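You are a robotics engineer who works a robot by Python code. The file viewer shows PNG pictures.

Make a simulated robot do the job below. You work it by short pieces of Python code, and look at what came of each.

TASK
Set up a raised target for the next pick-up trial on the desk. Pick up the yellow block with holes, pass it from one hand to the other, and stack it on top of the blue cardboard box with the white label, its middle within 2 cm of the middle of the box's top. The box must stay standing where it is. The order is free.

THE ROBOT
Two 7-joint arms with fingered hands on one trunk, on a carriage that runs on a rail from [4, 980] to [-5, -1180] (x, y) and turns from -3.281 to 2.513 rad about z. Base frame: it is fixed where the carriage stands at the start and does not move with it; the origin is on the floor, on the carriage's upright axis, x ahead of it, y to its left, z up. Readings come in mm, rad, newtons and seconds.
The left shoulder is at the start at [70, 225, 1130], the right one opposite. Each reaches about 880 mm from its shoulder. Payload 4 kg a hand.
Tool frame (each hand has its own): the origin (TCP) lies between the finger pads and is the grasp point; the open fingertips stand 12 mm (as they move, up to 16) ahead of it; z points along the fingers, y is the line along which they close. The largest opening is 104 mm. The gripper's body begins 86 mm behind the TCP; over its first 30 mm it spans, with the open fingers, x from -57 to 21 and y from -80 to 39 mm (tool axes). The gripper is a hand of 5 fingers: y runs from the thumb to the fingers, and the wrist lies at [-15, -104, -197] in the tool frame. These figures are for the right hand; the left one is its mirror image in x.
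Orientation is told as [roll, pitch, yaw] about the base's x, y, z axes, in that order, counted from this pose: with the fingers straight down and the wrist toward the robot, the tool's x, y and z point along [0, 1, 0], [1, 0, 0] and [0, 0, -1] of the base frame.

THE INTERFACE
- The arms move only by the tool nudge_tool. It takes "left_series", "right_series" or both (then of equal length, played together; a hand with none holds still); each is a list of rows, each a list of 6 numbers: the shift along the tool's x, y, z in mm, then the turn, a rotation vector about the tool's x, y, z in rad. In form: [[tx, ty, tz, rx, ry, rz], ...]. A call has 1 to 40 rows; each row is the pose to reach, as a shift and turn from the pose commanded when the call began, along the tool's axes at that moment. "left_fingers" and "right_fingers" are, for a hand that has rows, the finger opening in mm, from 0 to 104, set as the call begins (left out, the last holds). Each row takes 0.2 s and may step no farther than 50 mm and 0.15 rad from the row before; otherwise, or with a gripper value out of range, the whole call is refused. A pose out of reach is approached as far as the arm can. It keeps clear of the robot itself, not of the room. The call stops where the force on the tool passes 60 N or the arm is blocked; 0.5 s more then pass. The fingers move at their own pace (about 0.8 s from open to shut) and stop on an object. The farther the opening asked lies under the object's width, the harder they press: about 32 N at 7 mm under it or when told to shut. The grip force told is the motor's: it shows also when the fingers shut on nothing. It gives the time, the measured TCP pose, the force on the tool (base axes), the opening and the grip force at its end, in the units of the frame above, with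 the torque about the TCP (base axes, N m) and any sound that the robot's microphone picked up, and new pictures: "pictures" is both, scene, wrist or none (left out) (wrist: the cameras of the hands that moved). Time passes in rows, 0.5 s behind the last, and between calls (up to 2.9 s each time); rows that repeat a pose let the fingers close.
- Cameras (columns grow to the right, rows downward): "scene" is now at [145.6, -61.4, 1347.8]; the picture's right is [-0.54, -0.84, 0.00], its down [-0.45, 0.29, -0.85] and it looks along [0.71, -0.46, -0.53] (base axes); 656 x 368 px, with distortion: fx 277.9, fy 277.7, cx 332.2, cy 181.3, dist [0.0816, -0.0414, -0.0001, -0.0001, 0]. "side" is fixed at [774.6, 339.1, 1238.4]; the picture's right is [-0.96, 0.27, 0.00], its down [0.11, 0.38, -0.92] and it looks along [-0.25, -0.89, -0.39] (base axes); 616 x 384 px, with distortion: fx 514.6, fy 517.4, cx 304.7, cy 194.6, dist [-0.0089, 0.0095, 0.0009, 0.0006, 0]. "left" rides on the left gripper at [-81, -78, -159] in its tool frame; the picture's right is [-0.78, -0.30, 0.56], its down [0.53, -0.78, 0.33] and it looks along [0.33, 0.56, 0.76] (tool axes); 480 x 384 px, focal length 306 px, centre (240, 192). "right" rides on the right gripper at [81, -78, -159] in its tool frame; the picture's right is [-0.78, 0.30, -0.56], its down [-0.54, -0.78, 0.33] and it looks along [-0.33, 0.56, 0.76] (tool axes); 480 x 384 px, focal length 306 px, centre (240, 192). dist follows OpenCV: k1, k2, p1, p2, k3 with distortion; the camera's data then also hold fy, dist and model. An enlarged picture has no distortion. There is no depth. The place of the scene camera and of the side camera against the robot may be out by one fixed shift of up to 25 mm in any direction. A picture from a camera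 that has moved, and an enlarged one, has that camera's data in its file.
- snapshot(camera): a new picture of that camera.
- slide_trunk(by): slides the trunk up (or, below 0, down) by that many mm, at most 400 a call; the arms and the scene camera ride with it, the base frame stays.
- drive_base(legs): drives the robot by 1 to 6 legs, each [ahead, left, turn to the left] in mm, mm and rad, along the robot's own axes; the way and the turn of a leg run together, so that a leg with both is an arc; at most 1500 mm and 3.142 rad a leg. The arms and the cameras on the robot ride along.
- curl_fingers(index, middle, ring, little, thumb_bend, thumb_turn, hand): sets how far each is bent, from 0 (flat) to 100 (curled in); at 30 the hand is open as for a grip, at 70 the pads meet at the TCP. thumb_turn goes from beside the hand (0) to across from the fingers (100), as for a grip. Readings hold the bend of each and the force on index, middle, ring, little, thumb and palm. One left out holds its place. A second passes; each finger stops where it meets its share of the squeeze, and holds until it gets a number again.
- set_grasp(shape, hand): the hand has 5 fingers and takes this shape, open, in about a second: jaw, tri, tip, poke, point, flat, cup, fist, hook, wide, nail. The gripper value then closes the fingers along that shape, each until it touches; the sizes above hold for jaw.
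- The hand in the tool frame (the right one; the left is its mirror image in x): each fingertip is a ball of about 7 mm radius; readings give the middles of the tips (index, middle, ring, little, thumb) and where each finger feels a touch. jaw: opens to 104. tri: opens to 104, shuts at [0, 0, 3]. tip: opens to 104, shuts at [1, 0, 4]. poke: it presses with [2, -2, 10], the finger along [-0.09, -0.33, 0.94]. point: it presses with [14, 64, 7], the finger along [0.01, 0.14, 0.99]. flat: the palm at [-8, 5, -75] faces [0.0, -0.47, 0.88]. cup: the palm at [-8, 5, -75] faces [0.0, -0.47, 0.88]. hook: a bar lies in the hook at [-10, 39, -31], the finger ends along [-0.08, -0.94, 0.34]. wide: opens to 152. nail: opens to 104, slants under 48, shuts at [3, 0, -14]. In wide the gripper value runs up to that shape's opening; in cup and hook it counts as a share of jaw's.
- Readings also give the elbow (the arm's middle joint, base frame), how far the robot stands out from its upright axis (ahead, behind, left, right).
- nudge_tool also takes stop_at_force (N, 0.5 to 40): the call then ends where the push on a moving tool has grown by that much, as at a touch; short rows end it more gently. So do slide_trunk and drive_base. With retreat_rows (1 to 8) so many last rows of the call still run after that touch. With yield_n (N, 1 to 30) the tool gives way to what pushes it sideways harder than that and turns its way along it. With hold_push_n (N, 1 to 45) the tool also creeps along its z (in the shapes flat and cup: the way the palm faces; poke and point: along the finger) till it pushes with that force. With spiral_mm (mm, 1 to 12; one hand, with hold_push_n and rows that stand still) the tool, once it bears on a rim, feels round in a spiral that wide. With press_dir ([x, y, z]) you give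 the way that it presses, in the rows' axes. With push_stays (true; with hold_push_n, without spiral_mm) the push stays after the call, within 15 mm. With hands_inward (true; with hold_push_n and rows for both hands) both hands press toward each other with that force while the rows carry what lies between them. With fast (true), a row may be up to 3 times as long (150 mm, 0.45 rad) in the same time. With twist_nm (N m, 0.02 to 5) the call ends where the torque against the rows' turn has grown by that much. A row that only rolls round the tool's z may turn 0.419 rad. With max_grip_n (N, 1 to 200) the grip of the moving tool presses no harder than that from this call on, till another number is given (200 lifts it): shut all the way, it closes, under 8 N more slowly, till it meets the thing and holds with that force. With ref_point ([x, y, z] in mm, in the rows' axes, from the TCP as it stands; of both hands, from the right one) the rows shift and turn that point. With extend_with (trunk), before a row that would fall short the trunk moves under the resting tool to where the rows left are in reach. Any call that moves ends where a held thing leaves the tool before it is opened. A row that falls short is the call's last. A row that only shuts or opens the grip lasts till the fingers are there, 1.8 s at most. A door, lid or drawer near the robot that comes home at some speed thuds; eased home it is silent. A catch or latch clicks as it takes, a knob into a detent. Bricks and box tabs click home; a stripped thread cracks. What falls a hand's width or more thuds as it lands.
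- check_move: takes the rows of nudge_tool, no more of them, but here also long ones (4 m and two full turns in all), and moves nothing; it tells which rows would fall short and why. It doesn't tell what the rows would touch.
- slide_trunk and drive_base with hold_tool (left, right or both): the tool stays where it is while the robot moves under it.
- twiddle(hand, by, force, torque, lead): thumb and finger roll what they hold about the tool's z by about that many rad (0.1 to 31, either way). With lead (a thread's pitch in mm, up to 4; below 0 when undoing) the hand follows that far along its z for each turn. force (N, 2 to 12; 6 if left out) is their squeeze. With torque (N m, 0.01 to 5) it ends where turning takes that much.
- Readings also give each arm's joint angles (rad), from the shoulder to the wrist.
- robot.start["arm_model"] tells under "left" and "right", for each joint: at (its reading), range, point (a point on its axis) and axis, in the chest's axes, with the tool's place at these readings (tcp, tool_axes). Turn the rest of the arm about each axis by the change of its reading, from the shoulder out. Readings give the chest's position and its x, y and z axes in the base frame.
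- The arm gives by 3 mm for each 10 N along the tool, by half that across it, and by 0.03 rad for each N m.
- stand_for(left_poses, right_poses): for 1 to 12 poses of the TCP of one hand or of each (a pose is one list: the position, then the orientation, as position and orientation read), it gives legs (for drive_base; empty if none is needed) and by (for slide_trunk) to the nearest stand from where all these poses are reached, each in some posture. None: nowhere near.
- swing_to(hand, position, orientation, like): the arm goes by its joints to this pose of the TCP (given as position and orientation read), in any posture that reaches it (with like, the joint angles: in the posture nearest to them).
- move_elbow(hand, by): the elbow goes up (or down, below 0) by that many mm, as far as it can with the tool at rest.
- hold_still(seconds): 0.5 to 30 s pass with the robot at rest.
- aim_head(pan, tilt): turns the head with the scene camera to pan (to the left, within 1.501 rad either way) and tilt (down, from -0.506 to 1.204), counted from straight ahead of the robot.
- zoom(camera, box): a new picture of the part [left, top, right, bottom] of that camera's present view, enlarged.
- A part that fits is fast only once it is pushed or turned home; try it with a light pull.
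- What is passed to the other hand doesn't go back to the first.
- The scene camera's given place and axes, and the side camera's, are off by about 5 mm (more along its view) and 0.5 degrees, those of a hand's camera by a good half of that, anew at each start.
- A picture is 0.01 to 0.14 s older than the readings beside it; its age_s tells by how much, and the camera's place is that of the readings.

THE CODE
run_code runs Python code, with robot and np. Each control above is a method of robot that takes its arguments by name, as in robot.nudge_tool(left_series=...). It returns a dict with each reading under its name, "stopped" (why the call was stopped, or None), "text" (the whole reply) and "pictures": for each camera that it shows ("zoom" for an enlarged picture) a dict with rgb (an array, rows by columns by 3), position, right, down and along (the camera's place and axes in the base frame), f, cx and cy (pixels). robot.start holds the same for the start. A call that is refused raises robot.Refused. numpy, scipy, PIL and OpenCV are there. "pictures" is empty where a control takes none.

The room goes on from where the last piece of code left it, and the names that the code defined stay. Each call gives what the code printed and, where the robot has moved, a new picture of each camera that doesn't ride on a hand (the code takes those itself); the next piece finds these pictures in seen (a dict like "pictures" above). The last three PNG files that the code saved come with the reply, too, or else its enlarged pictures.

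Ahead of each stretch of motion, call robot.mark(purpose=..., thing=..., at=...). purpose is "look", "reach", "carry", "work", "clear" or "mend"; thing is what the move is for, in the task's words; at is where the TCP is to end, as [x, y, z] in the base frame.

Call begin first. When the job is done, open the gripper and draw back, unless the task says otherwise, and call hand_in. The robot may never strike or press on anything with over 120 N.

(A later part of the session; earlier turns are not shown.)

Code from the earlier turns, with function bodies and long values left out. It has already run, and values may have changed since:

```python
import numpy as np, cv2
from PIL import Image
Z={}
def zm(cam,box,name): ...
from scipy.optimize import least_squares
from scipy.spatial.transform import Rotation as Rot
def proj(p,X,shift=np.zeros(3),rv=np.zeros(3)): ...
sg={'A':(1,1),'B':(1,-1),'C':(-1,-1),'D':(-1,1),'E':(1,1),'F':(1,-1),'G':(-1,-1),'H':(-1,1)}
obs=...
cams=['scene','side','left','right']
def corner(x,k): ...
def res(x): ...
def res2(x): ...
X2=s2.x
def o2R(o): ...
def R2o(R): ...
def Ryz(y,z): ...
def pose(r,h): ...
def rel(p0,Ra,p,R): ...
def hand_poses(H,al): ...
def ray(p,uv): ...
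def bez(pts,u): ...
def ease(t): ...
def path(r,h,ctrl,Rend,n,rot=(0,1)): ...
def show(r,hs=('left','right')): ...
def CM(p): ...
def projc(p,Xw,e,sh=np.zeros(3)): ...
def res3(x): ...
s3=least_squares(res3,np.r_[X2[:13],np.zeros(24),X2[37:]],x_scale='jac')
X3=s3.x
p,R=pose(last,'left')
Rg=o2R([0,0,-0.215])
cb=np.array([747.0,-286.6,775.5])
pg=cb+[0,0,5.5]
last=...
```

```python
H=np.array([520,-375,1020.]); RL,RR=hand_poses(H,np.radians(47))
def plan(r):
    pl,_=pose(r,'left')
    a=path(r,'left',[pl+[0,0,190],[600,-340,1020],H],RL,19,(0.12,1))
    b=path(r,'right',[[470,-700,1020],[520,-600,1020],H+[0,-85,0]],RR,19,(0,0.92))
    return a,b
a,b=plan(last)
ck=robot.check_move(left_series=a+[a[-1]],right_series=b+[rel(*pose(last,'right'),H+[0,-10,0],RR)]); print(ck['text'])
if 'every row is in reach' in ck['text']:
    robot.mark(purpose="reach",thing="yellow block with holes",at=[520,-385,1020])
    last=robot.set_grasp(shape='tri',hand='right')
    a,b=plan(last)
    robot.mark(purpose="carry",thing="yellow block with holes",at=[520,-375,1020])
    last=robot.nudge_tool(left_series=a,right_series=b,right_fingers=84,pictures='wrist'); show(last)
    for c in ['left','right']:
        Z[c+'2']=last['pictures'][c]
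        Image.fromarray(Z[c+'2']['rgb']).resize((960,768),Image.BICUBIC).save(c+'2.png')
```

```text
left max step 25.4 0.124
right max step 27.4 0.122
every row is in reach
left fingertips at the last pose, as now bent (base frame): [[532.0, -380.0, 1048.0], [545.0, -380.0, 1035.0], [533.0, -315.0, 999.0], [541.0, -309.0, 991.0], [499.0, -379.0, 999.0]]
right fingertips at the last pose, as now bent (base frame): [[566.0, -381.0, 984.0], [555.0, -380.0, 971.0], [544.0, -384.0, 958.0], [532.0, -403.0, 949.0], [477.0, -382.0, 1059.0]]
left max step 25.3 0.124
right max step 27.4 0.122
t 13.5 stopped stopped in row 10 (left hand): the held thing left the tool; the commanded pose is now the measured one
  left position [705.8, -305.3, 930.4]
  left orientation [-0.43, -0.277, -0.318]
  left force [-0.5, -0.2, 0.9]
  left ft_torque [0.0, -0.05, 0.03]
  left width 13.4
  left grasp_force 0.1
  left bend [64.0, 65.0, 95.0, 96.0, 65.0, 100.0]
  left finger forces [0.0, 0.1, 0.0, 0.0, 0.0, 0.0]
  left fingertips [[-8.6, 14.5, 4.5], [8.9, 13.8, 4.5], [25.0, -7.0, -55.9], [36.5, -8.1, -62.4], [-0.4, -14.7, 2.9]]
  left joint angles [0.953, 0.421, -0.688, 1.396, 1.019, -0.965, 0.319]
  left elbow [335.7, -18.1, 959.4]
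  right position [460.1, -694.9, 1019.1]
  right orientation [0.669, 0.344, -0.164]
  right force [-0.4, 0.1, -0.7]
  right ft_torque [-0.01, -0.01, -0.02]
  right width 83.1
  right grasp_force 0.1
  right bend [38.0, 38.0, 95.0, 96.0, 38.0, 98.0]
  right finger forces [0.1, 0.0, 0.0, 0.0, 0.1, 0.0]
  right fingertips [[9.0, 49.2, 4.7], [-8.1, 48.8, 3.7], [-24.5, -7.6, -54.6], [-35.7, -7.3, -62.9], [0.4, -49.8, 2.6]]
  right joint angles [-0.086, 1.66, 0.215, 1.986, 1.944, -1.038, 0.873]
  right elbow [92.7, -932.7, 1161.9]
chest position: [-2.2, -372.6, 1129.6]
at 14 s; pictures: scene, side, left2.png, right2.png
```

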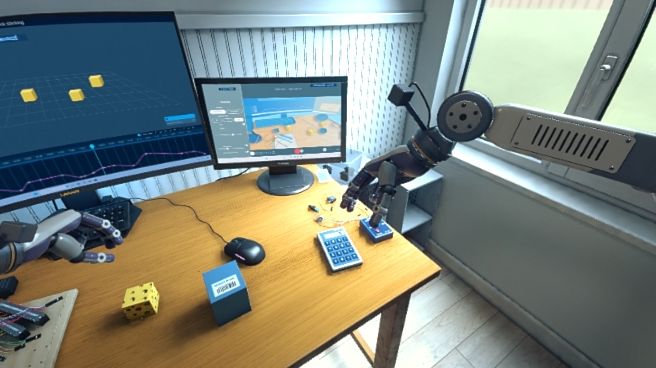

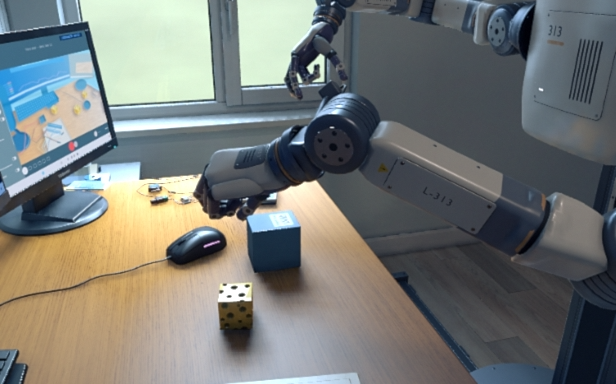

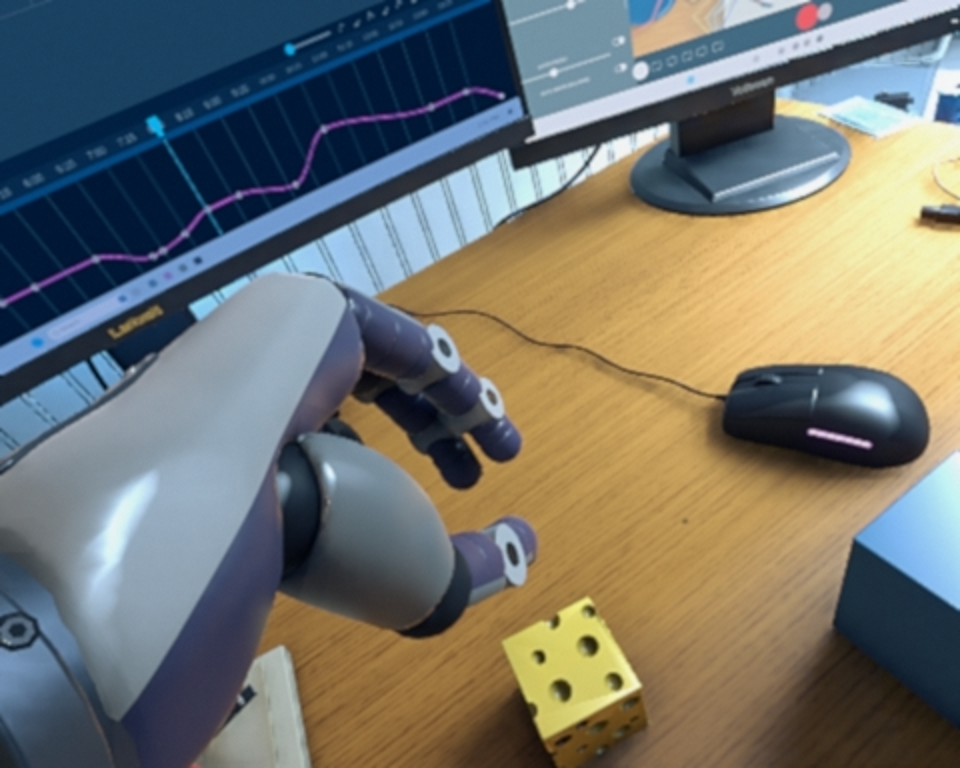

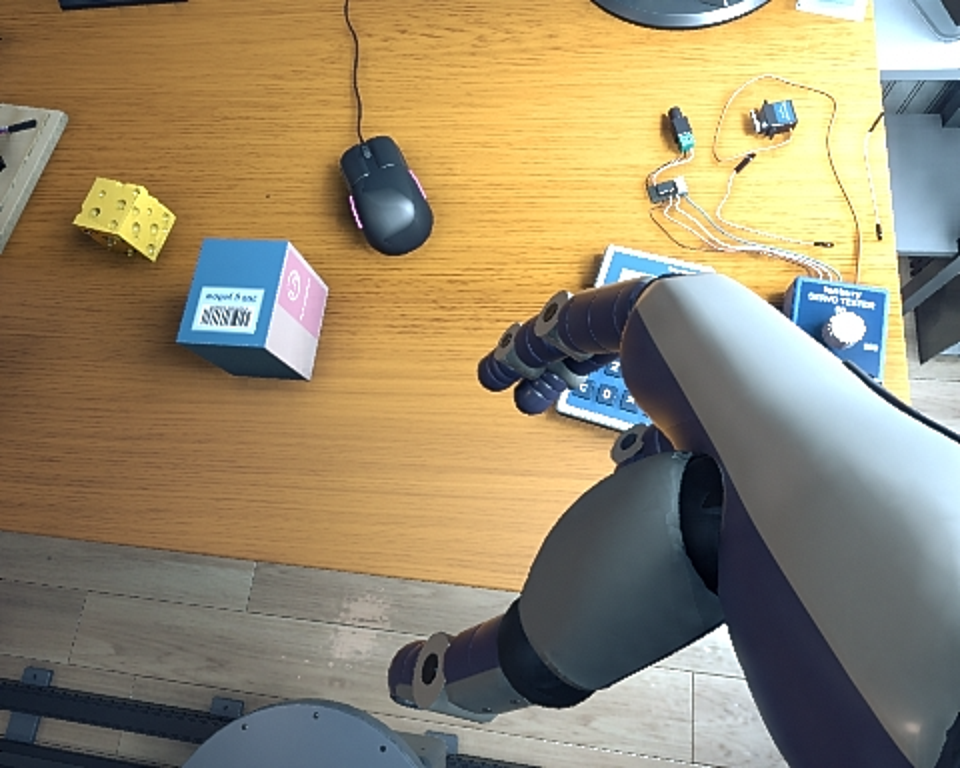

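```python
print(last['text'])
zm('left',[232,290,340,384],'d1')
zm('side',[200,272,272,340],'d2')
zm('right',[28,80,98,140],'d3')
```

```text
t: 13.5
left_position: [705.8, -305.3, 930.4]
left_orientation: [-0.43, -0.277, -0.318]
left_force: [-0.5, -0.2, 0.9]
left_ft_torque: [0.0, -0.05, 0.03]
left_width: 13.4
left_grasp_force: 0.1
left_shape: tri
left_bend: [64.0, 65.0, 95.0, 96.0, 65.0, 100.0]
left_finger forces: [0.0, 0.1, 0.0, 0.0, 0.0, 0.0]
left_fingertips: [[-8.6, 14.5, 4.5], [8.9, 13.8, 4.5], [25.0, -7.0, -55.9], [36.5, -8.1, -62.4], [-0.4, -14.7, 2.9]]
left_joint angles: [0.953, 0.421, -0.688, 1.396, 1.019, -0.965, 0.319]
left_elbow: [335.7, -18.1, 959.4]
right_position: [460.1, -694.9, 1019.1]
right_orientation: [0.669, 0.344, -0.164]
right_force: [-0.4, 0.1, -0.7]
right_ft_torque: [-0.01, -0.01, -0.02]
right_width: 83.1
right_grasp_force: 0.1
right_shape: tri
right_bend: [38.0, 38.0, 95.0, 96.0, 38.0, 98.0]
right_finger forces: [0.1, 0.0, 0.0, 0.0, 0.1, 0.0]
right_fingertips: [[9.0, 49.2, 4.7], [-8.1, 48.8, 3.7], [-24.5, -7.6, -54.6], [-35.7, -7.3, -62.9], [0.4, -49.8, 2.6]]
right_joint angles: [-0.086, 1.66, 0.215, 1.986, 1.944, -1.038, 0.873]
right_elbow: [92.7, -932.7, 1161.9]
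left joints allow a turn about the tool's z of: [1.396, -2.269]
right joints allow a turn about the tool's z of: [2.618, -2.443]
trunk travel left (down, up): [-625.0, 315.0]
robot x, y, heading: [-2.5, -371.1, 0.004]
stands out: [760.0, 228.0, 1572.0, 1030.0]
chest position: [-2.2, -372.6, 1129.6]
chest axes: [[1.0, 0.0033, 0.0001], [-0.0033, 1.0, 0.0019], [-0.0001, -0.0019, 1.0]]
head pan, tilt: [-0.572, 0.564]
heard: thud
stopped in row 10 (left hand): the held thing left the tool; the commanded pose is now the measured one
d1 {'position': array([ 586.8, -271.4, 1082.5]), 'right': array([-0.517, -0.816, -0.26 ]), 'down': array([-0.465,  0.522, -0.715]), 'along': array([ 0.719, -0.249, -0.649]), 'f': 1250.3, 'cx': 52.1, 'cy': -400.3, 'age_s': 0.106, 'rgb': (384, 480, 3)}
d2 {'position': array([ 774.6,  339.1, 1238.4]), 'right': array([-0.963,  0.268,  0.   ]), 'down': array([ 0.105,  0.377, -0.92 ]), 'along': array([-0.247, -0.886, -0.392]), 'f': 2927.1, 'cx': 699.0, 'cy': -437.8, 'age_s': 0.11, 'rgb': (385, 616, 3)}
d3 {'position': array([ 438.9, -722.8, 1210.2]), 'right': array([ 0.107, -0.985, -0.138]), 'down': array([-0.953, -0.062, -0.297]), 'along': array([ 0.284,  0.163, -0.945]), 'f': 1958.9, 'cx': 1372.8, 'cy': 716.8, 'age_s': 0.125, 'rgb': (384, 480, 3)}
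at 14 s; pictures: d1.png, d2.png, d3.png
```

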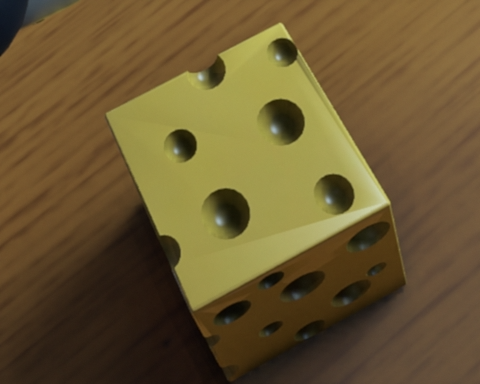

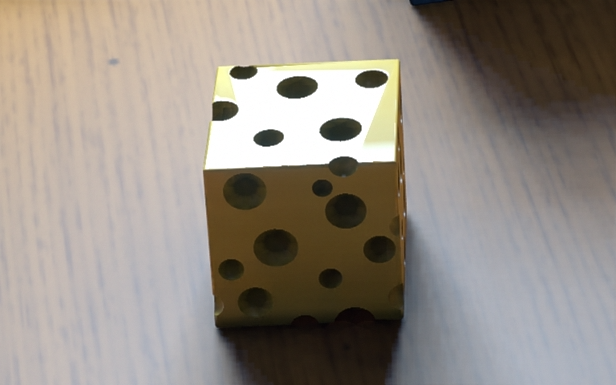

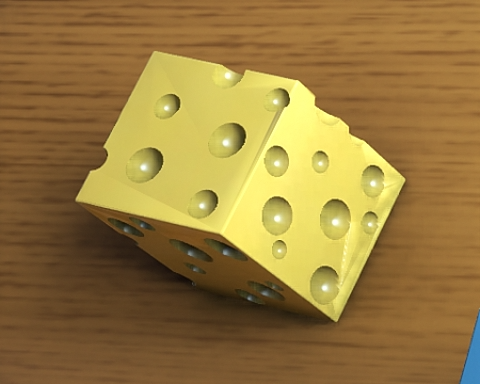

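```python
obsB=[('d1','left',dict(A=(106,115),B=(281,22),C=(390,204),D=(191,311),c=(406,284),d=(229,381))),
('d2','side',dict(A=(203,169),D=(396,161),C=(399,59),B=(218,66),a=(216,328),d=(403,320))),
('d3','right',dict(A=(154,51),B=(298,81),C=(222,233),D=(76,201),c=(336,322),b=(406,178)))]
zm('right',[80,108,175,198],'d4')
obsX=[('d4','right',{})]
def res4(x):
    r=list(res3(x[:40])); y=x[:40].copy(); y[1:4]=x[40:43]
    for n,c,d in obsB:
        i=cams.index(c); e=x[13+6*i:19+6*i]
        for k,uv in d.items():
            r+=list((projc(Z[n],corner(y,k),e,x[37:40] if i<2 else np.zeros(3))-uv)/2)
    for k,uv in dict(B=(217,63),C=(276,215),c=(352,240),b=(292,110)).items():
        r+=list((projc(Z['c1'],corner(np.r_[x[0],x[1:40]],k),x[25:31])-uv)/4)
    return np.array(r)
s4=least_squares(res4,np.r_[X3,700,-300,-0.25],x_scale='jac'); X4=s4.x
print(s4.cost,X4[0],X4[1:7],X4[7:13],X4[40:]); print(X4[13:37].reshape(4,6),X4[37:40])
for k in 'EFGHfgh': print(k,projc(Z['d4'],corner(X4,k),X4[31:37]))
```

```text
d4 {'position': array([ 438.9, -722.8, 1210.2]), 'right': array([ 0.107, -0.985, -0.138]), 'down': array([-0.953, -0.062, -0.297]), 'along': array([ 0.284,  0.163, -0.945]), 'f': 1305.9, 'cx': 720.0, 'cy': 358.4, 'age_s': 0.125, 'rgb': (384, 480, 3)}
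38.49522020192839 751.776674787584 [ 744.463 -285.689   -0.213   47.439   47.676   47.527] [ 615.222 -466.366   -0.005   83.702   68.808   78.685] [ 705.759 -308.922   -0.189]
[[-0.287 -1.494  9.046 -0.007 -0.003  0.008]
 [ 2.569  1.499  0.417 -0.009  0.002  0.002]
 [ 1.433  1.073 -3.588  0.003  0.006  0.005]
 [-0.829 -1.251  2.058 -0.     0.001 -0.   ]] [  6.084  -4.294 -18.459]
E [134.982  46.441]
F [314.56   51.574]
G [263.998 275.994]
H [ 76.086 264.797]
f [398.521 152.449]
g [359.335 348.634]
h [196.319 337.441]
at 14 s; pictures: d4.png
```

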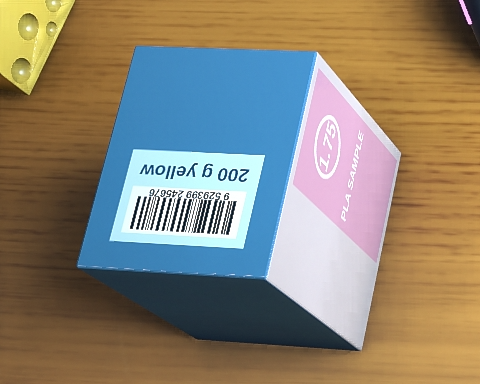

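```python
Rg=o2R([0,0,-0.19]); cb=np.array([707.0,-309.3,775.5]); pg=cb+[0,0,3.0]
robot.mark(purpose="mend",thing="yellow block with holes",at=[float(v) for v in pg])
last=robot.nudge_tool(left_series=path(last,'left',[pg+[0,0,90],pg],Rg,10,(0,0.6)),left_fingers=82); show(last,['left'])
if last['stopped'] is None and np.linalg.norm(last['left_force'])<5:
    last=robot.nudge_tool(left_series=[[0]*6],left_fingers=0,max_grip_n=200,pictures='wrist'); show(last,['left'])
    zm('left',[170,160,350,340],'e1')
    zm('side',[160,215,300,345],'e2')
```

```text
left max step 18.8 0.11
t 16.2 stopped None
  left position [708.0, -307.8, 777.4]
  left orientation [0.0, 0.003, -0.185]
  left force [0.2, -0.5, -0.4]
  left ft_torque [-0.01, 0.01, -0.02]
  left width 82.3
  left grasp_force 0.2
  left bend [39.0, 39.0, 95.0, 96.0, 38.0, 99.0]
  left finger forces [0.1, 0.0, 0.0, 0.0, 0.0, 0.1]
  left fingertips [[-8.8, 48.1, 3.9], [9.5, 47.7, 4.4], [25.2, -7.3, -54.7], [36.5, -8.1, -62.4], [0.4, -49.6, 3.1]]
  left joint angles [0.981, 0.23, -0.963, 1.143, 0.536, -1.122, 0.557]
  left elbow [351.7, -84.5, 954.2]
chest position: [-1.3, -371.1, 1129.6]
t 18.2 stopped None
  left position [707.8, -307.4, 777.4]
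  left orientation [0.0, 0.003, -0.185]
  left force [-0.2, 0.0, 0.3]
  left ft_torque [-0.02, -0.01, -0.01]
  left width 42.2
  left grasp_force 32.4
  left bend [55.0, 55.0, 97.0, 97.0, 54.0, 100.0]
  left finger forces [12.9, 11.1, 0.1, 0.0, 24.0, 0.0]
  left fingertips [[-9.0, 25.4, 4.2], [9.6, 27.0, 3.5], [25.0, -6.6, -57.6], [36.5, -8.3, -62.9], [-0.3, -30.6, 3.0]]
  left joint angles [0.979, 0.232, -0.962, 1.143, 0.538, -1.122, 0.557]
  left elbow [351.7, -84.5, 954.2]
left_touch: [[-8.9, 21.5, 3.6], [9.1, 23.2, 3.5], -, -, [0.1, -26.9, 2.9]]
chest position: [-1.3, -371.1, 1129.6]
e1 {'position': array([ 617.6, -372.1,  936.6]), 'right': array([-0.435, -0.707, -0.557]), 'down': array([-0.665,  0.669, -0.331]), 'along': array([ 0.607,  0.227, -0.762]), 'f': 653.0, 'cx': 197.3, 'cy': 68.3, 'age_s': 0.124, 'rgb': (384, 480, 3)}
e2 {'position': array([ 774.6,  339.1, 1238.4]), 'right': array([-0.963,  0.268,  0.   ]), 'down': array([ 0.105,  0.377, -0.92 ]), 'along': array([-0.247, -0.886, -0.392]), 'f': 1531.2, 'cx': 530.4, 'cy': -60.3, 'age_s': 0.128, 'rgb': (385, 616, 3)}
at 18 s; pictures: scene, side, e1.png, e2.png
```

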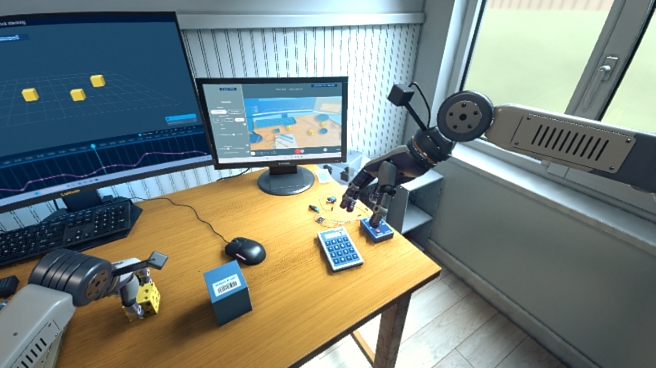

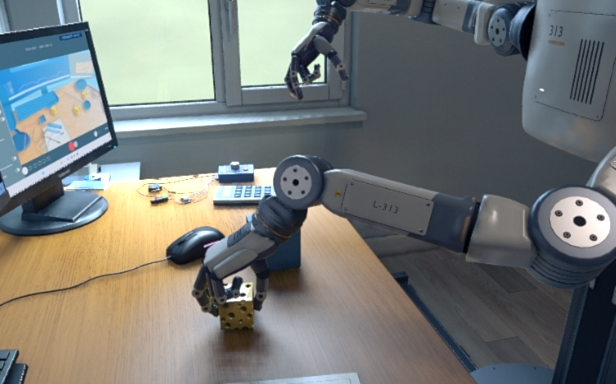

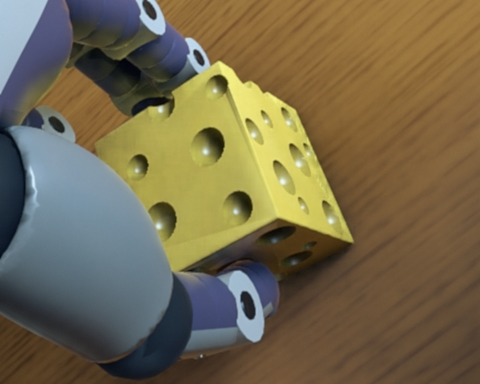

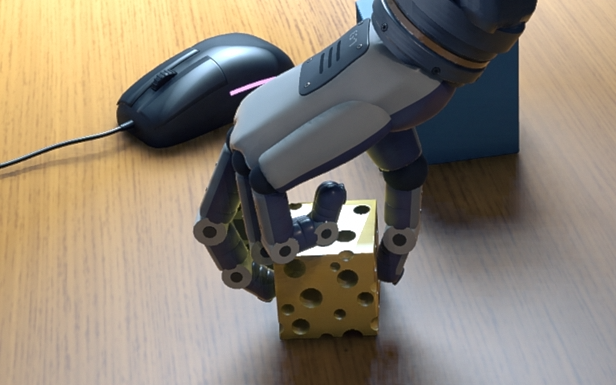

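```python
p,R=pose(last,'left')
robot.mark(purpose="carry",thing="yellow block with holes",at=[520,-375,1020])
rows=path(last,'left',[p+[0,0,35]],R,3); rows+= [rows[-1]]*2
last=robot.nudge_tool(left_series=rows,pictures='wrist'); show(last,['left']); print([l for l in last['text'].split('\n') if 'mean' in l or 'heard' in l])
zm('left',[170,160,350,340],'f1')
zm('side',[160,195,300,345],'f2')
```

```text
left max step 14.3 0.0
t 19.3 stopped None
  left position [708.8, -307.3, 813.9]
  left orientation [0.0, 0.003, -0.185]
  left force [0.2, -0.3, -0.6]
  left ft_torque [0.02, -0.03, 0.0]
  left width 35.5
  left grasp_force 32.0
  left bend [56.0, 56.0, 100.0, 100.0, 55.0, 100.0]
  left finger forces [16.6, 15.1, 0.0, 0.0, 31.7, 0.0]
  left fingertips [[-9.0, 25.4, 4.2], [9.2, 25.9, 2.5], [25.3, -4.7, -64.8], [36.1, -6.5, -70.0], [-0.3, -30.6, 3.0]]
  left joint angles [1.031, 0.251, -0.965, 1.197, 0.578, -1.196, 0.567]
  left elbow [361.4, -78.4, 966.9]
left_touch: [[-9.1, 22.2, 4.0], [9.3, 22.3, 3.1], -, -, [0.5, -26.2, 3.3]]
chest position: [-0.2, -371.2, 1128.9]
['left_mean force: [-0.09, 0.13, -0.15]', 'right_mean force: [0.0, 0.3, 0.31]']
f1 {'position': array([ 617.3, -371.7,  972.5]), 'right': array([-0.436, -0.707, -0.557]), 'down': array([-0.666,  0.669, -0.328]), 'along': array([ 0.605,  0.228, -0.763]), 'f': 653.0, 'cx': 197.3, 'cy': 68.3, 'age_s': 0.103, 'rgb': (384, 480, 3)}
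f2 {'position': array([ 774.6,  339.1, 1238.4]), 'right': array([-0.963,  0.268,  0.   ]), 'down': array([ 0.105,  0.377, -0.92 ]), 'along': array([-0.247, -0.886, -0.392]), 'f': 1327.0, 'cx': 500.7, 'cy': -1.0, 'age_s': 0.107, 'rgb': (385, 616, 3)}
at 19 s; pictures: scene, side, f1.png, f2.png
```

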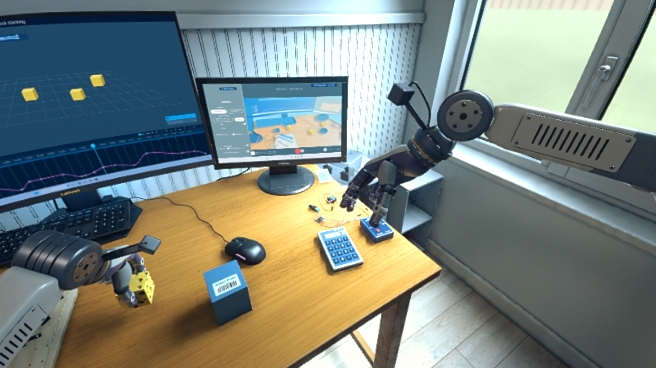

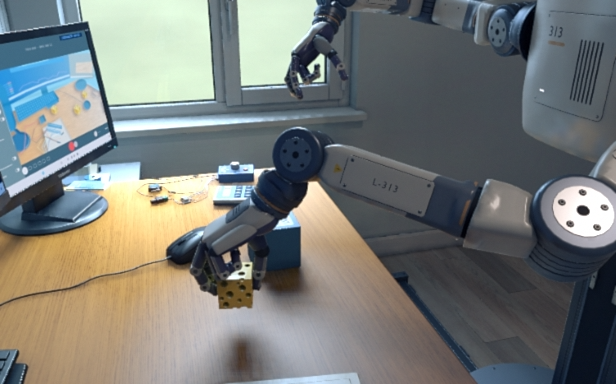

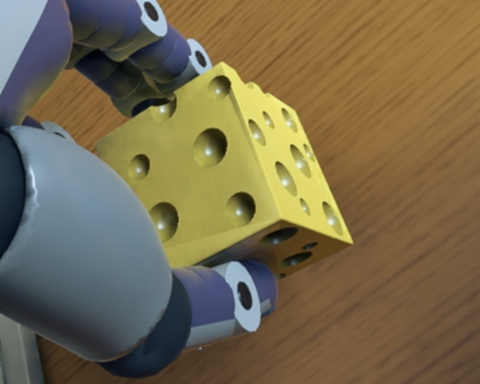

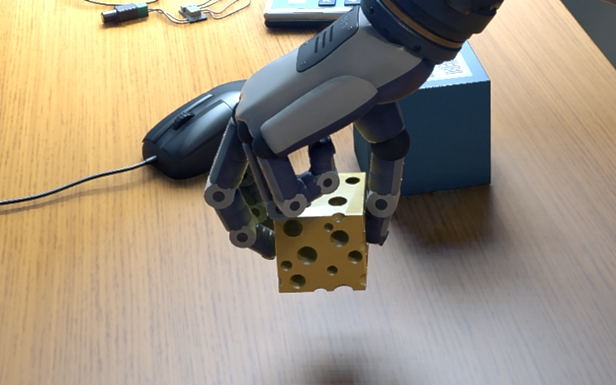

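```python
H=np.array([570,-335,975.]); RL,RR=hand_poses(H,np.radians(47))
pl,_=pose(last,'left')
a=path(last,'left',[pl+[-10,0,90],[630,-325,970],H],RL,18,(0,1))
b=path(last,'right',[[530,-600,1010],[570,-520,975],H+[0,-80,0]],RR,18,(0,0.8))
ck=robot.check_move(left_series=a+[a[-1]],right_series=b+[rel(*pose(last,'right'),H+[0,-8,0],RR)]); print(ck['text'])
if 'every row is in reach' in ck['text']:
    robot.mark(purpose="carry",thing="yellow block with holes",at=[float(v) for v in H])
    last=robot.nudge_tool(left_series=a,right_series=b,pictures='wrist'); show(last)
    for c in ['left','right']:
        Z[c+'3']=last['pictures'][c]
        Image.fromarray(Z[c+'3']['rgb']).resize((960,768),Image.BICUBIC).save(c+'3.png')
```

```text
left max step 16.0 0.116
right max step 21.3 0.08
right hand would fall short: row 12, 13, 14, 15, 16, 17, 18, 19 (row 12: joint 1, 5 at its end (1 is at the shoulder); short by 6.0 mm and 0.017 rad; another posture of the arm reaches the last pose; with extend_with the robot looks for a place from which the rows are in reach)
left fingertips at the last pose, as now bent (base frame): [[579.0, -339.0, 1000.0], [592.0, -338.0, 988.0], [583.0, -270.0, 954.0], [590.0, -265.0, 946.0], [546.0, -338.0, 952.0]]
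right fingertips at the last pose, as now bent (base frame): [[611.0, -339.0, 947.0], [600.0, -339.0, 934.0], [547.0, -398.0, 960.0], [539.0, -405.0, 953.0], [533.0, -340.0, 1008.0]]
at 19 s; pictures: scene, side
```

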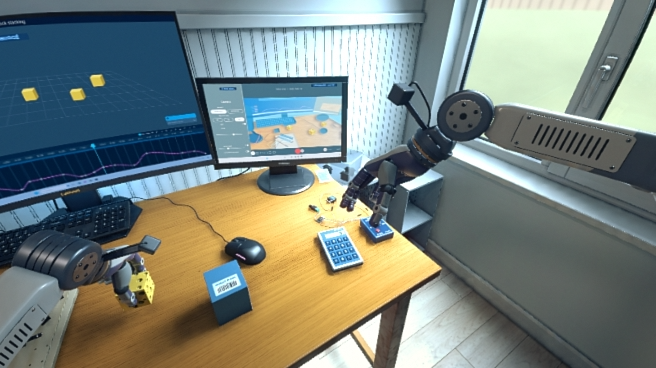

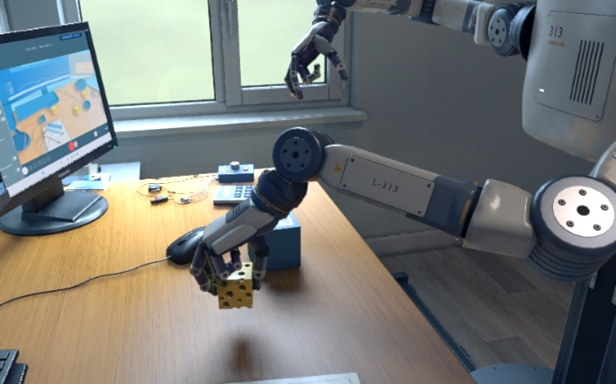

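```python
import io,contextlib,time
def quiet(f,*a,**k):
    with contextlib.redirect_stdout(io.StringIO()): return f(*a,**k)
def hp(al,sgn,tilt,yaw):
    Q=Rot.from_euler('xz',[-tilt,yaw],degrees=True).as_matrix()
    al=np.radians(al);be=al+sgn*np.pi/2
    return Q@Ryz([np.cos(al),0,np.sin(al)],[0,-1,0]),Q@Ryz([np.cos(be),0,np.sin(be)],[0,1,0])
AM=robot.start['arm_model']
def fk(h,q):
    m=AM[h];T=np.eye(4);pts=[];ax=[]
    for i in range(7):
        a_=np.array(m['axis'][i]);a_/=np.linalg.norm(a_);p_=np.array(m['point'][i])
        pts.append(T[:3,:3]@p_+T[:3,3]);ax.append(T[:3,:3]@a_)
        Ri=Rot.from_rotvec(a_*(q[i]-m['at'][i])).as_matrix();Ti=np.eye(4);Ti[:3,:3]=Ri;Ti[:3,3]=p_-Ri@p_;T=T@Ti
    return T[:3,:3]@np.array(m['tcp'])+T[:3,3],T[:3,:3]@np.array(m['tool_axes']).T,np.array(pts),np.array(ax)
def track(r,h,rows):
    q=np.array(r[h+'_joint angles'],float);p0,Ra,_,_=fk(h,q);Q=[q.copy()];prev=np.zeros(6)
    for row in rows:
        for s_ in (0.33,0.66,1):
            w=prev+(np.array(row)-prev)*s_
            pt=p0+Ra@w[:3];Rt=Ra@Rot.from_rotvec(w[3:]).as_matrix()
            for it in range(3):
                p_,R_,pts,ax=fk(h,q)
                J=np.r_[np.cross(ax,p_-pts).T/300,ax.T];e=np.r_[(pt-p_)/300,Rot.from_matrix(Rt@R_.T).as_rotvec()]
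                q=q+J.T@np.linalg.solve(J@J.T+1e-4*np.eye(6),e)
        prev=np.array(row);Q.append(q.copy())
    return np.array(Q),fk(h,q)[2]+np.array(r['chest position'])
H=np.array([570,-335,975.])
for al,sgn,tilt,yaw in [(47,-1,0,0),(65,-1,0,0),(80,-1,0,0),(90,-1,0,0),(65,-1,20,0),(47,-1,25,0),(-45,1,0,0),(-30,1,0,0),(-55,1,0,0),(-45,1,0,15),(65,-1,0,20)]:
    RL,RR=hp(al,sgn,tilt,yaw); zr=RR[:,2]
    a=quiet(path,last,'left',[pl+[-10,0,90],[630,-325,970],H],RL,20,(0,1))
    b=quiet(path,last,'right',[[530,-600,1010],H-185*zr,H-80*zr],RR,20,(0,0.9))
    pr,Rr=pose(last,'right')
    b2=b+[rel(pr,Rr,H-8*zr,RR),rel(pr,Rr,H-8*zr,RR),rel(pr,Rr,[615,-466,900],o2R([0,0,0])),rel(pr,Rr,[615,-466,858],o2R([0,0,0]))]
    a2=a+[a[-1]]+[rel(*pose(last,'left'),H+100*zr,RL)]*3
    ck=robot.check_move(left_series=a2,right_series=b2)
    QL,PL=track(last,'left',a);QR,PR=track(last,'right',b2[:21])
    print((al,sgn,tilt,yaw),[l[:150] for l in ck['text'].split('\n') if 'fingertips' not in l])
    print('   L',QL[-1].round(2),np.abs(np.diff(QL,axis=0)).max().round(2),PL[3].round(),' R',QR[-1].round(2),np.abs(np.diff(QR,axis=0)).max().round(2),PR[3].round())
```

```text
(47, -1, 0, 0) ['right hand would fall short: row 15, 16, 17, 18, 19, 20, 21, 22, 23, 24 (row 15: joint 1, 5 at its end (1 is at the shoulder); short by 14.0 mm and 0.']
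   L [ 0.34  0.17 -0.17  1.54  2.16 -0.88 -0.71] 0.14 [201. -91. 820.]  R [-1.39  2.46  1.04  1.85  2.97  0.07  0.87] 0.19 [ 343. -796. 1169.]
(65, -1, 0, 0) ['right hand would fall short: row 13, 14, 15, 16, 17, 18, 19, 20, 21, 22, 23, 24 (row 13: joint 1, 5 at its end (1 is at the shoulder); short by 14.0 m']
   L [ 0.42  0.14 -0.16  1.38  2.32 -1.09 -1.11] 0.19 [ 225. -101.  829.]  R [-1.7   2.38  1.36  1.88  2.96  0.18  0.4 ] 0.18 [ 327. -816. 1091.]
(80, -1, 0, 0) ['right hand would fall short: row 12, 13, 14, 15, 16, 17, 18, 19, 20, 21, 22, 23, 24 (row 12: joint 1, 5 at its end (1 is at the shoulder); short by 19']
   L [ 0.51  0.14 -0.19  1.24  2.41 -1.28 -1.39] 0.24 [ 250. -102.  843.]  R [-2.08  2.39  1.75  1.86  3.02  0.16 -0.12] 0.17 [ 300. -815. 1005.]
(90, -1, 0, 0) ['right hand would fall short: row 11, 12, 13, 14, 15, 16, 17, 18, 19, 20, 21, 22, 23, 24 (row 11: joint 1, 5 at its end (1 is at the shoulder); short b']
   L [ 0.57  0.14 -0.22  1.14  2.45 -1.4  -1.56] 0.29 [ 268. -101.  856.]  R [-2.3   2.44  1.99  1.83  3.12  0.09 -0.52] 0.22 [ 278. -801.  955.]
(65, -1, 20, 0) ['right hand would fall short: row 21, 22, 23, 24 (row 21: joint 2, 5 at its end (1 is at the shoulder); short by 38.0 mm and 0.0 rad; another posture o']
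   L [ 0.4  -0.05 -0.05  1.2   2.5  -1.26 -1.25] 0.27 [ 220. -165.  824.]  R [-0.97  2.76  0.6   1.92  2.61  0.3   1.22] 0.25 [ 343. -713. 1295.]
(47, -1, 25, 0) ['right hand would fall short: row 21, 22, 23, 24 (row 21: joint 1, 2 at its end (1 is at the shoulder); short by 10.0 mm and 0.0 rad; another posture o']
   L [ 0.3  -0.1  -0.01  1.33  2.41 -1.07 -0.91] 0.2 [ 190. -180.  812.]  R [-0.84  2.9   0.53  1.86  2.53  0.02  1.69] 0.24 [ 329. -668. 1338.]
(-45, 1, 0, 0) ['right hand would fall short: row 9, 10, 11, 12, 13, 14, 15, 16, 17, 18, 19, 20, 21, 22, 23, 24 (row 9: joint 1, 5 at its end (1 is at the shoulder); s']
   L [ 0.5   0.31 -0.23  1.86  1.14 -1.29  1.7 ] 0.09 [242. -48. 852.]  R [-2.26  2.53  1.85  1.54  3.88 -0.62 -1.93] 0.39 [ 297. -776.  950.]
(-30, 1, 0, 0) ['right hand would fall short: row 8, 9, 10, 11, 12, 13, 14, 15, 16, 17, 18, 19, 20, 21, 22, 23, 24 (row 8: joint 1, 5 at its end (1 is at the shoulder)']
   L [ 0.43  0.33 -0.25  1.89  1.14 -1.08  1.47] 0.07 [221. -41. 843.]  R [-2.12  2.57  1.65  1.41  3.92 -0.89 -2.11] 0.46 [ 323. -765.  975.]
(-55, 1, 0, 0) ['right hand would fall short: row 9, 10, 11, 12, 13, 14, 15, 16, 17, 18, 19, 20, 21, 22, 23, 24 (row 9: joint 1, 5 at its end (1 is at the shoulder); s']
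   L [ 0.55  0.28 -0.22  1.82  1.15 -1.43  1.84] 0.1 [257. -55. 859.]  R [-2.36  2.53  2.    1.62  3.79 -0.42 -1.76] 0.33 [ 278. -778.  930.]
(-45, 1, 0, 15) ['right hand would fall short: row 8, 9, 10, 11, 12, 13, 14, 15, 16, 17, 18, 19, 20, 21, 22, 23, 24 (row 8: joint 1, 5 at its end (1 is at the shoulder)']
   L [ 0.4   0.24 -0.24  2.04  0.79 -1.25  1.96] 0.1 [215. -69. 831.]  R [-2.02  2.59  1.56  1.3   3.79 -0.92 -1.6 ] 0.28 [ 341. -756.  999.]
(65, -1, 0, 20) ['right hand would fall short: row 11, 12, 13, 14, 15, 16, 17, 18, 19, 20, 21, 22, 23, 24 (row 11: joint 1, 5 at its end (1 is at the shoulder); short b']
   L [ 0.8   0.74 -1.28  1.65  0.96  0.78  0.58] 0.21 [264.  68. 949.]  R [-1.6   2.47  1.25  1.58  3.28 -0.38  0.07] 0.19 [ 348. -792. 1114.]
at 19 s; pictures: scene, side
```

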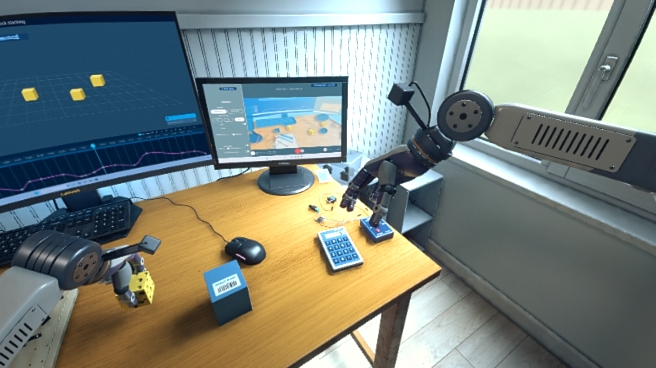

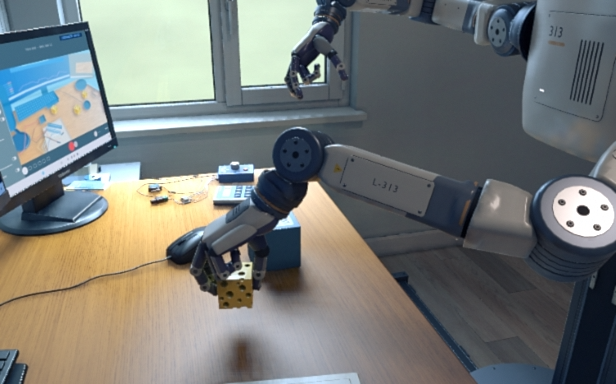

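```python
lim=np.array(AM['right']['range'])
def ik(h,r,p,R,q0):
    C=np.array(r['chest axes']).T; pt=C.T@(p-np.array(r['chest position'])); Rt=C.T@R
    q=np.array(q0,float)
    for it in range(80):
        p_,R_,pts,ax=fk(h,q)
        J=np.r_[np.cross(ax,p_-pts).T/300,ax.T];e=np.r_[(pt-p_)/300,Rot.from_matrix(Rt@R_.T).as_rotvec()]
        q=q+0.5*J.T@np.linalg.solve(J@J.T+1e-3*np.eye(6),e)
    return q,np.linalg.norm(e)
RL,RR=hp(47,-1,0,0); zr=RR[:,2]
pr,Rr=pose(last,'right')
for win in [(0.3,1),(0.45,1)]:
  for ctrl in ([[480,-560,990],H-150*zr,H-80*zr],[[500,-600,960],H-150*zr,H-80*zr]):
    a=quiet(path,last,'left',[pl+[-10,0,90],[630,-325,970],H],RL,20,(0,1))
    b=quiet(path,last,'right',ctrl,RR,20,win)
    b2=b+[rel(pr,Rr,H-8*zr,RR),rel(pr,Rr,H-8*zr,RR),rel(pr,Rr,[615,-466,900],o2R([0,0,0])),rel(pr,Rr,[615,-466,858],o2R([0,0,0]))]
    a2=a+[a[-1]]+[rel(*pose(last,'left'),H+100*zr,RL)]*3
    ck=robot.check_move(left_series=a2,right_series=b2)
    QR,PR=track(last,'right',b2[:21])
    print(win,[l[:150] for l in ck['text'].split('\n') if 'fingertips' not in l],QR[-1].round(2),PR[3].round())
qn=np.array(last['right_joint angles']); ch=np.array(last['chest position'])
for like in ([0.5,0.45,-0.2,1.86,1.2,-1.2,1.6],[0.2,0.8,0.1,1.86,1.5,-1.0,1.4]):
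    q,e=ik('right',last,H-85*zr,RR,like); print('goal',q.round(2),e)
    for s_ in np.linspace(0,1,6):
        p_,R_,pts,_=fk('right',qn+(q-qn)*s_); print('  ',(p_+ch).round(),R_[:,2].round(2),(pts[3]+ch).round())
    fake=dict(last); fake['right_joint angles']=list(q); fake['right_position']=list(H-85*zr); fake['right_orientation']=list(R2o(RR))
    rows=[rel(H-85*zr,RR,H-8*zr,RR)]+[rel(H-85*zr,RR,(H-8*zr)*(1-u)+u*np.array([615,-466,900]),RR@Rot.from_rotvec(u*Rot.from_matrix(RR.T@o2R([0,0,0])).as_rotvec()).as_matrix()) for u in np.linspace(0.1,1,10)]
    Q,P=track(fake,'right',rows); print(Q[[1,4,7,11]].round(2),P[3].round())
```

```text
(0.3, 1) ['right hand would fall short: row 17, 18, 19, 20, 21, 22, 23, 24 (row 17: joint 1, 5 at its end (1 is at the shoulder); short by 7.0 mm and 0.035 rad; '] [-1.36  2.47  1.01  1.85  2.68  0.07  1.17] [ 344. -793. 1175.]
(0.3, 1) ['right hand would fall short: row 17, 18, 19, 20, 21, 22, 23, 24 (row 17: joint 1, 5 at its end (1 is at the shoulder); short by 7.0 mm and 0.035 rad; '] [-1.37  2.47  1.01  1.85  2.72  0.07  1.13] [ 343. -794. 1175.]
(0.45, 1) ['right hand would fall short: row 18, 19, 20, 21, 22, 23, 24 (row 18: joint 1, 5 at its end (1 is at the shoulder); short by 11.0 mm and 0.07 rad; anot'] [-1.36  2.48  1.    1.85  2.61  0.08  1.25] [ 344. -793. 1177.]
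(0.45, 1) ['right hand would fall short: row 18, 19, 20, 21, 22, 23, 24 (row 18: joint 1, 5 at its end (1 is at the shoulder); short by 13.0 mm and 0.087 rad; ano'] [-1.36  2.48  1.    1.85  2.64  0.07  1.21] [ 344. -793. 1176.]
goal [ 0.49  0.39 -0.25  1.87  1.2  -1.22  1.68] 9.246176474208152e-16
   [ 460. -694. 1018.] [-0.16  0.65 -0.74] [  92. -934. 1162.]
   [ 478. -695.  988.] [-0.06  0.79 -0.61] [  91. -932. 1076.]
   [ 502. -665.  958.] [ 0.01  0.89 -0.45] [ 109. -907.  995.]
   [ 530. -607.  941.] [ 0.04  0.96 -0.29] [ 143. -861.  928.]
   [ 556. -523.  945.] [ 0.04  0.99 -0.13] [ 188. -797.  881.]
   [ 570. -422.  975.] [ 0.  1. -0.] [ 235. -720.  858.]
[[ 0.53  0.26 -0.39  1.86  1.01 -1.18  1.79]
 [ 0.75  0.38 -0.52  1.78  1.   -1.37  1.52]
 [ 0.92  0.44 -0.7   1.73  0.89 -1.51  1.27]
 [ 1.07  0.48 -1.    1.74  0.61 -1.58  0.96]] [ 347. -737.  990.]
goal [ 0.54  0.53 -0.39  1.87  1.28 -1.07  1.73] 1.238788141989312e-16
   [ 460. -694. 1018.] [-0.16  0.65 -0.74] [  92. -934. 1162.]
   [ 480. -693.  989.] [-0.05  0.8  -0.6 ] [  91. -933. 1085.]
   [ 505. -664.  961.] [ 0.02  0.9  -0.44] [ 109. -914. 1012.]
   [ 533. -606.  945.] [ 0.05  0.96 -0.28] [ 143. -877.  950.]
   [ 558. -523.  949.] [ 0.04  0.99 -0.13] [ 189. -825.  906.]
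   [ 570. -422.  975.] [ 0.  1. -0.] [ 238. -760.  883.]
[[ 0.6   0.38 -0.52  1.86  1.08 -1.05  1.87]
 [ 0.82  0.48 -0.65  1.78  1.08 -1.27  1.59]
 [ 1.    0.51 -0.82  1.73  0.96 -1.43  1.33]
 [ 1.15  0.51 -1.11  1.74  0.67 -1.54  1.02]] [ 351. -748. 1012.]
at 19 s; pictures: scene, side
```

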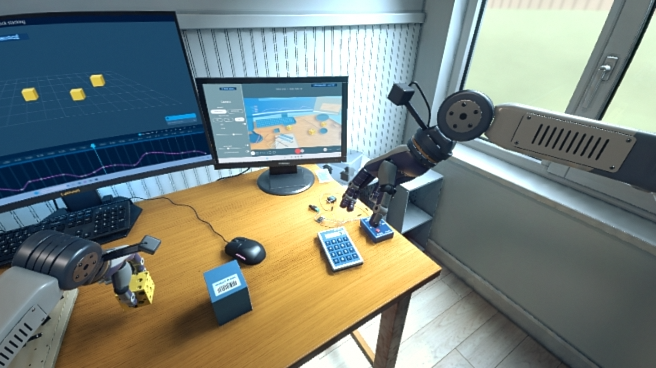

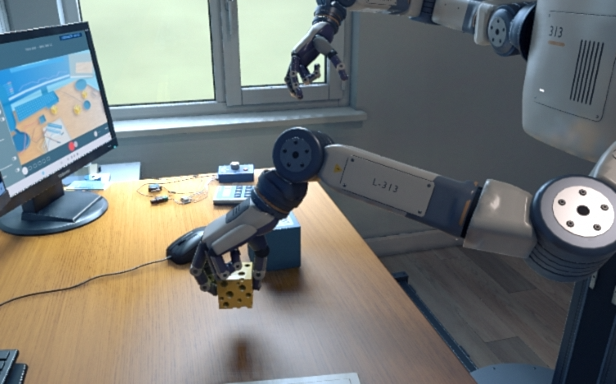

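```python
a=path(last,'left',[pl+[-10,0,90],[630,-325,970],H],RL,18,(0,1))
ck=robot.check_move(left_series=a); print(ck['text'])
if 'every row is in reach' in ck['text']:
    robot.mark(purpose="carry",thing="yellow block with holes",at=[float(v) for v in H])
    last=robot.nudge_tool(left_series=a,pictures='wrist'); show(last,['left'])
    zm('left',[170,160,350,340],'g1')
```

```text
left max step 16.0 0.116
every row is in reach
left fingertips at the last pose, as now bent (base frame): [[579.0, -339.0, 1000.0], [592.0, -338.0, 988.0], [583.0, -270.0, 954.0], [590.0, -265.0, 946.0], [546.0, -338.0, 952.0]]
t 23.4 stopped None
  left position [568.9, -334.4, 974.7]
  left orientation [-1.565, -0.819, -0.007]
  left force [0.2, 0.5, -0.3]
  left ft_torque [-0.01, 0.01, 0.01]
  left width 35.3
  left grasp_force 31.7
  left bend [55.0, 55.0, 100.0, 100.0, 55.0, 100.0]
  left finger forces [16.7, 14.4, 0.0, 0.0, 31.2, 0.0]
  left fingertips [[-9.0, 25.4, 4.2], [8.2, 26.4, 4.3], [24.6, -4.4, -66.5], [37.2, -4.7, -70.9], [-1.1, -30.9, 3.3]]
  left joint angles [0.344, 0.19, -0.188, 1.541, 2.187, -0.869, -0.728]
  left elbow [200.5, -83.2, 820.8]
left_touch: [[-9.0, 21.8, 3.2], [8.5, 22.0, 4.1], -, -, [-0.4, -25.7, 2.8]]
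chest position: [-1.0, -371.4, 1129.0]
g1 {'position': array([ 457.3, -176.1,  972.9]), 'right': array([-0.771, -0.556,  0.311]), 'down': array([-0.14 , -0.329, -0.934]), 'along': array([ 0.622, -0.763,  0.176]), 'f': 653.0, 'cx': 197.3, 'cy': 68.3, 'age_s': 0.106, 'rgb': (384, 480, 3)}
at 23 s; pictures: scene, side, g1.png
```

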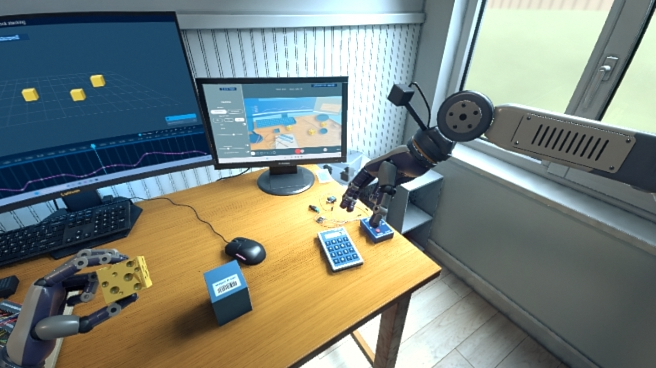

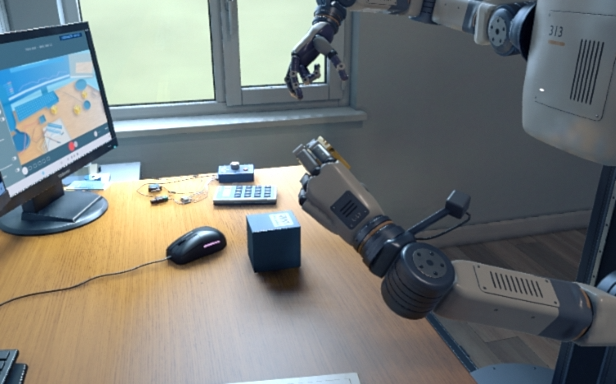

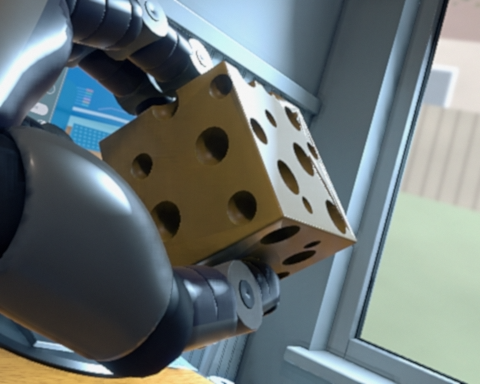

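```python
S=47.6
def cube_pt(k):  # in the frame of the left tool as gripped: x = left face, y = far face, z = down
    s_=sg[k.upper()]; return np.array([s_[1],s_[0],-1 if k.isupper() else 1])*S/2
def fit_cube(ob,p0,Rc0,Xc=None):
    Xc=X4
    def f(x):
        Rc=Rc0@Rot.from_rotvec(x[3:]).as_matrix(); r=[]
        for n,c,d,w in ob:
            i=cams.index(c)
            for k,uv in d.items():
                r+=list((projc(Z[n],p0+x[:3]+Rc@cube_pt(k),Xc[13+6*i:19+6*i],Xc[37:40] if i<2 else np.zeros(3))-uv)/w)
        return np.r_[r,x[:3]/5,x[3:]/0.1]
    s=least_squares(f,np.zeros(6)); print('cost',s.cost,'res',s.fun[:-6].round(1))
    return p0+s.x[:3],Rc0@Rot.from_rotvec(s.x[3:]).as_matrix()
pL,RLm=pose(last,'left')
og1=('g1','left',dict(A=(100,142),B=(225,61),C=(284,216),c=(356,242),b=(298,108)),2)
pc,Rc=fit_cube([og1],pL,RLm)
print(pc,RLm.T@(pc-pL),Rot.from_matrix(RLm.T@Rc).as_rotvec())
RRg=Ryz(Rc[:,0],-Rc[:,2]); print(R2o(RRg),R2o(RR))
tgt=pc-RRg[:,2]*80
q,e=ik('right',last,tgt,RRg,[0.5,0.45,-0.3,1.86,1.2,-1.2,1.6]); print(tgt,q,e)
if np.linalg.norm(Rot.from_matrix(RR.T@RRg).as_rotvec())<0.15:
    robot.mark(purpose="reach",thing="yellow block with holes",at=[float(v) for v in pc])
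    last=robot.swing_to(hand='right',position=[float(v) for v in tgt],orientation=[float(v) for v in R2o(RRg)],like=[float(v) for v in q]); show(last)
    Z['r4']=robot.snapshot(camera='right')['pictures']['right']
    Image.fromarray(Z['r4']['rgb']).resize((960,768),Image.BICUBIC).save('r4.png')
    zm('right',[135,205,265,325],'h1')
```

```text
cost 1.4960284037830887 res [-0.2 -0.3 -0.3 -0.1  0.1  0.2  0.2 -0.2  0.   0.4]
[ 564.76  -340.921  973.81 ] [-2.421 -3.446  6.536] [-0.009  0.007  0.02 ]
[1.573 0.732 0.011] [1.571 0.75  0.   ]
[ 565.486 -420.917  973.652] [ 0.48   0.419 -0.275  1.88   1.221 -1.178  1.664] 8.88408006057901e-16
t 26.1 stopped None
  left position [568.9, -334.7, 974.9]
  left orientation [-1.563, -0.82, -0.009]
  left force [-0.6, -0.3, -0.8]
  left ft_torque [0.02, -0.03, 0.0]
  left width 34.8
  left grasp_force 32.2
  left bend [55.0, 56.0, 100.0, 100.0, 55.0, 99.0]
  left finger forces [17.9, 13.0, 0.0, 0.0, 31.0, 0.0]
  left fingertips [[-9.0, 25.4, 4.2], [8.8, 25.9, 4.2], [24.6, -4.4, -66.5], [37.2, -4.7, -70.9], [-3.0, -31.8, 3.0]]
  left joint angles [0.347, 0.201, -0.201, 1.543, 2.199, -0.86, -0.733]
  left elbow [203.2, -82.5, 820.9]
  right position [564.9, -419.7, 974.8]
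  right orientation [1.574, 0.733, 0.01]
  right force [0.4, 0.1, -0.4]
  right ft_torque [0.0, -0.05, 0.02]
  right width 83.1
  right grasp_force 0.0
  right bend [38.0, 38.0, 95.0, 96.0, 38.0, 98.0]
  right finger forces [0.0, 0.0, 0.0, 0.0, 0.1, 0.0]
  right fingertips [[9.0, 49.2, 4.7], [-8.1, 48.8, 3.7], [-24.5, -7.6, -54.6], [-35.7, -7.3, -62.9], [0.4, -49.8, 2.6]]
  right joint angles [0.977, 0.906, -1.101, 1.88, 1.583, -0.538, 1.808]
  right elbow [262.1, -850.5, 1012.2]
left_touch: [[-8.6, 21.7, 4.1], [8.4, 20.8, 3.7], -, -, [-2.7, -27.1, 2.8]]
chest position: [-0.8, -371.8, 1129.0]
h1 {'position': array([ 562.9, -579.8, 1087.7]), 'right': array([-0.294, -0.558, -0.776]), 'down': array([-0.938,  0.324,  0.123]), 'along': array([ 0.183,  0.764, -0.619]), 'f': 979.4, 'cx': 368.0, 'cy': -41.6, 'age_s': 0.108, 'rgb': (384, 480, 3)}
at 26 s; pictures: scene, side, r4.png, h1.png
```

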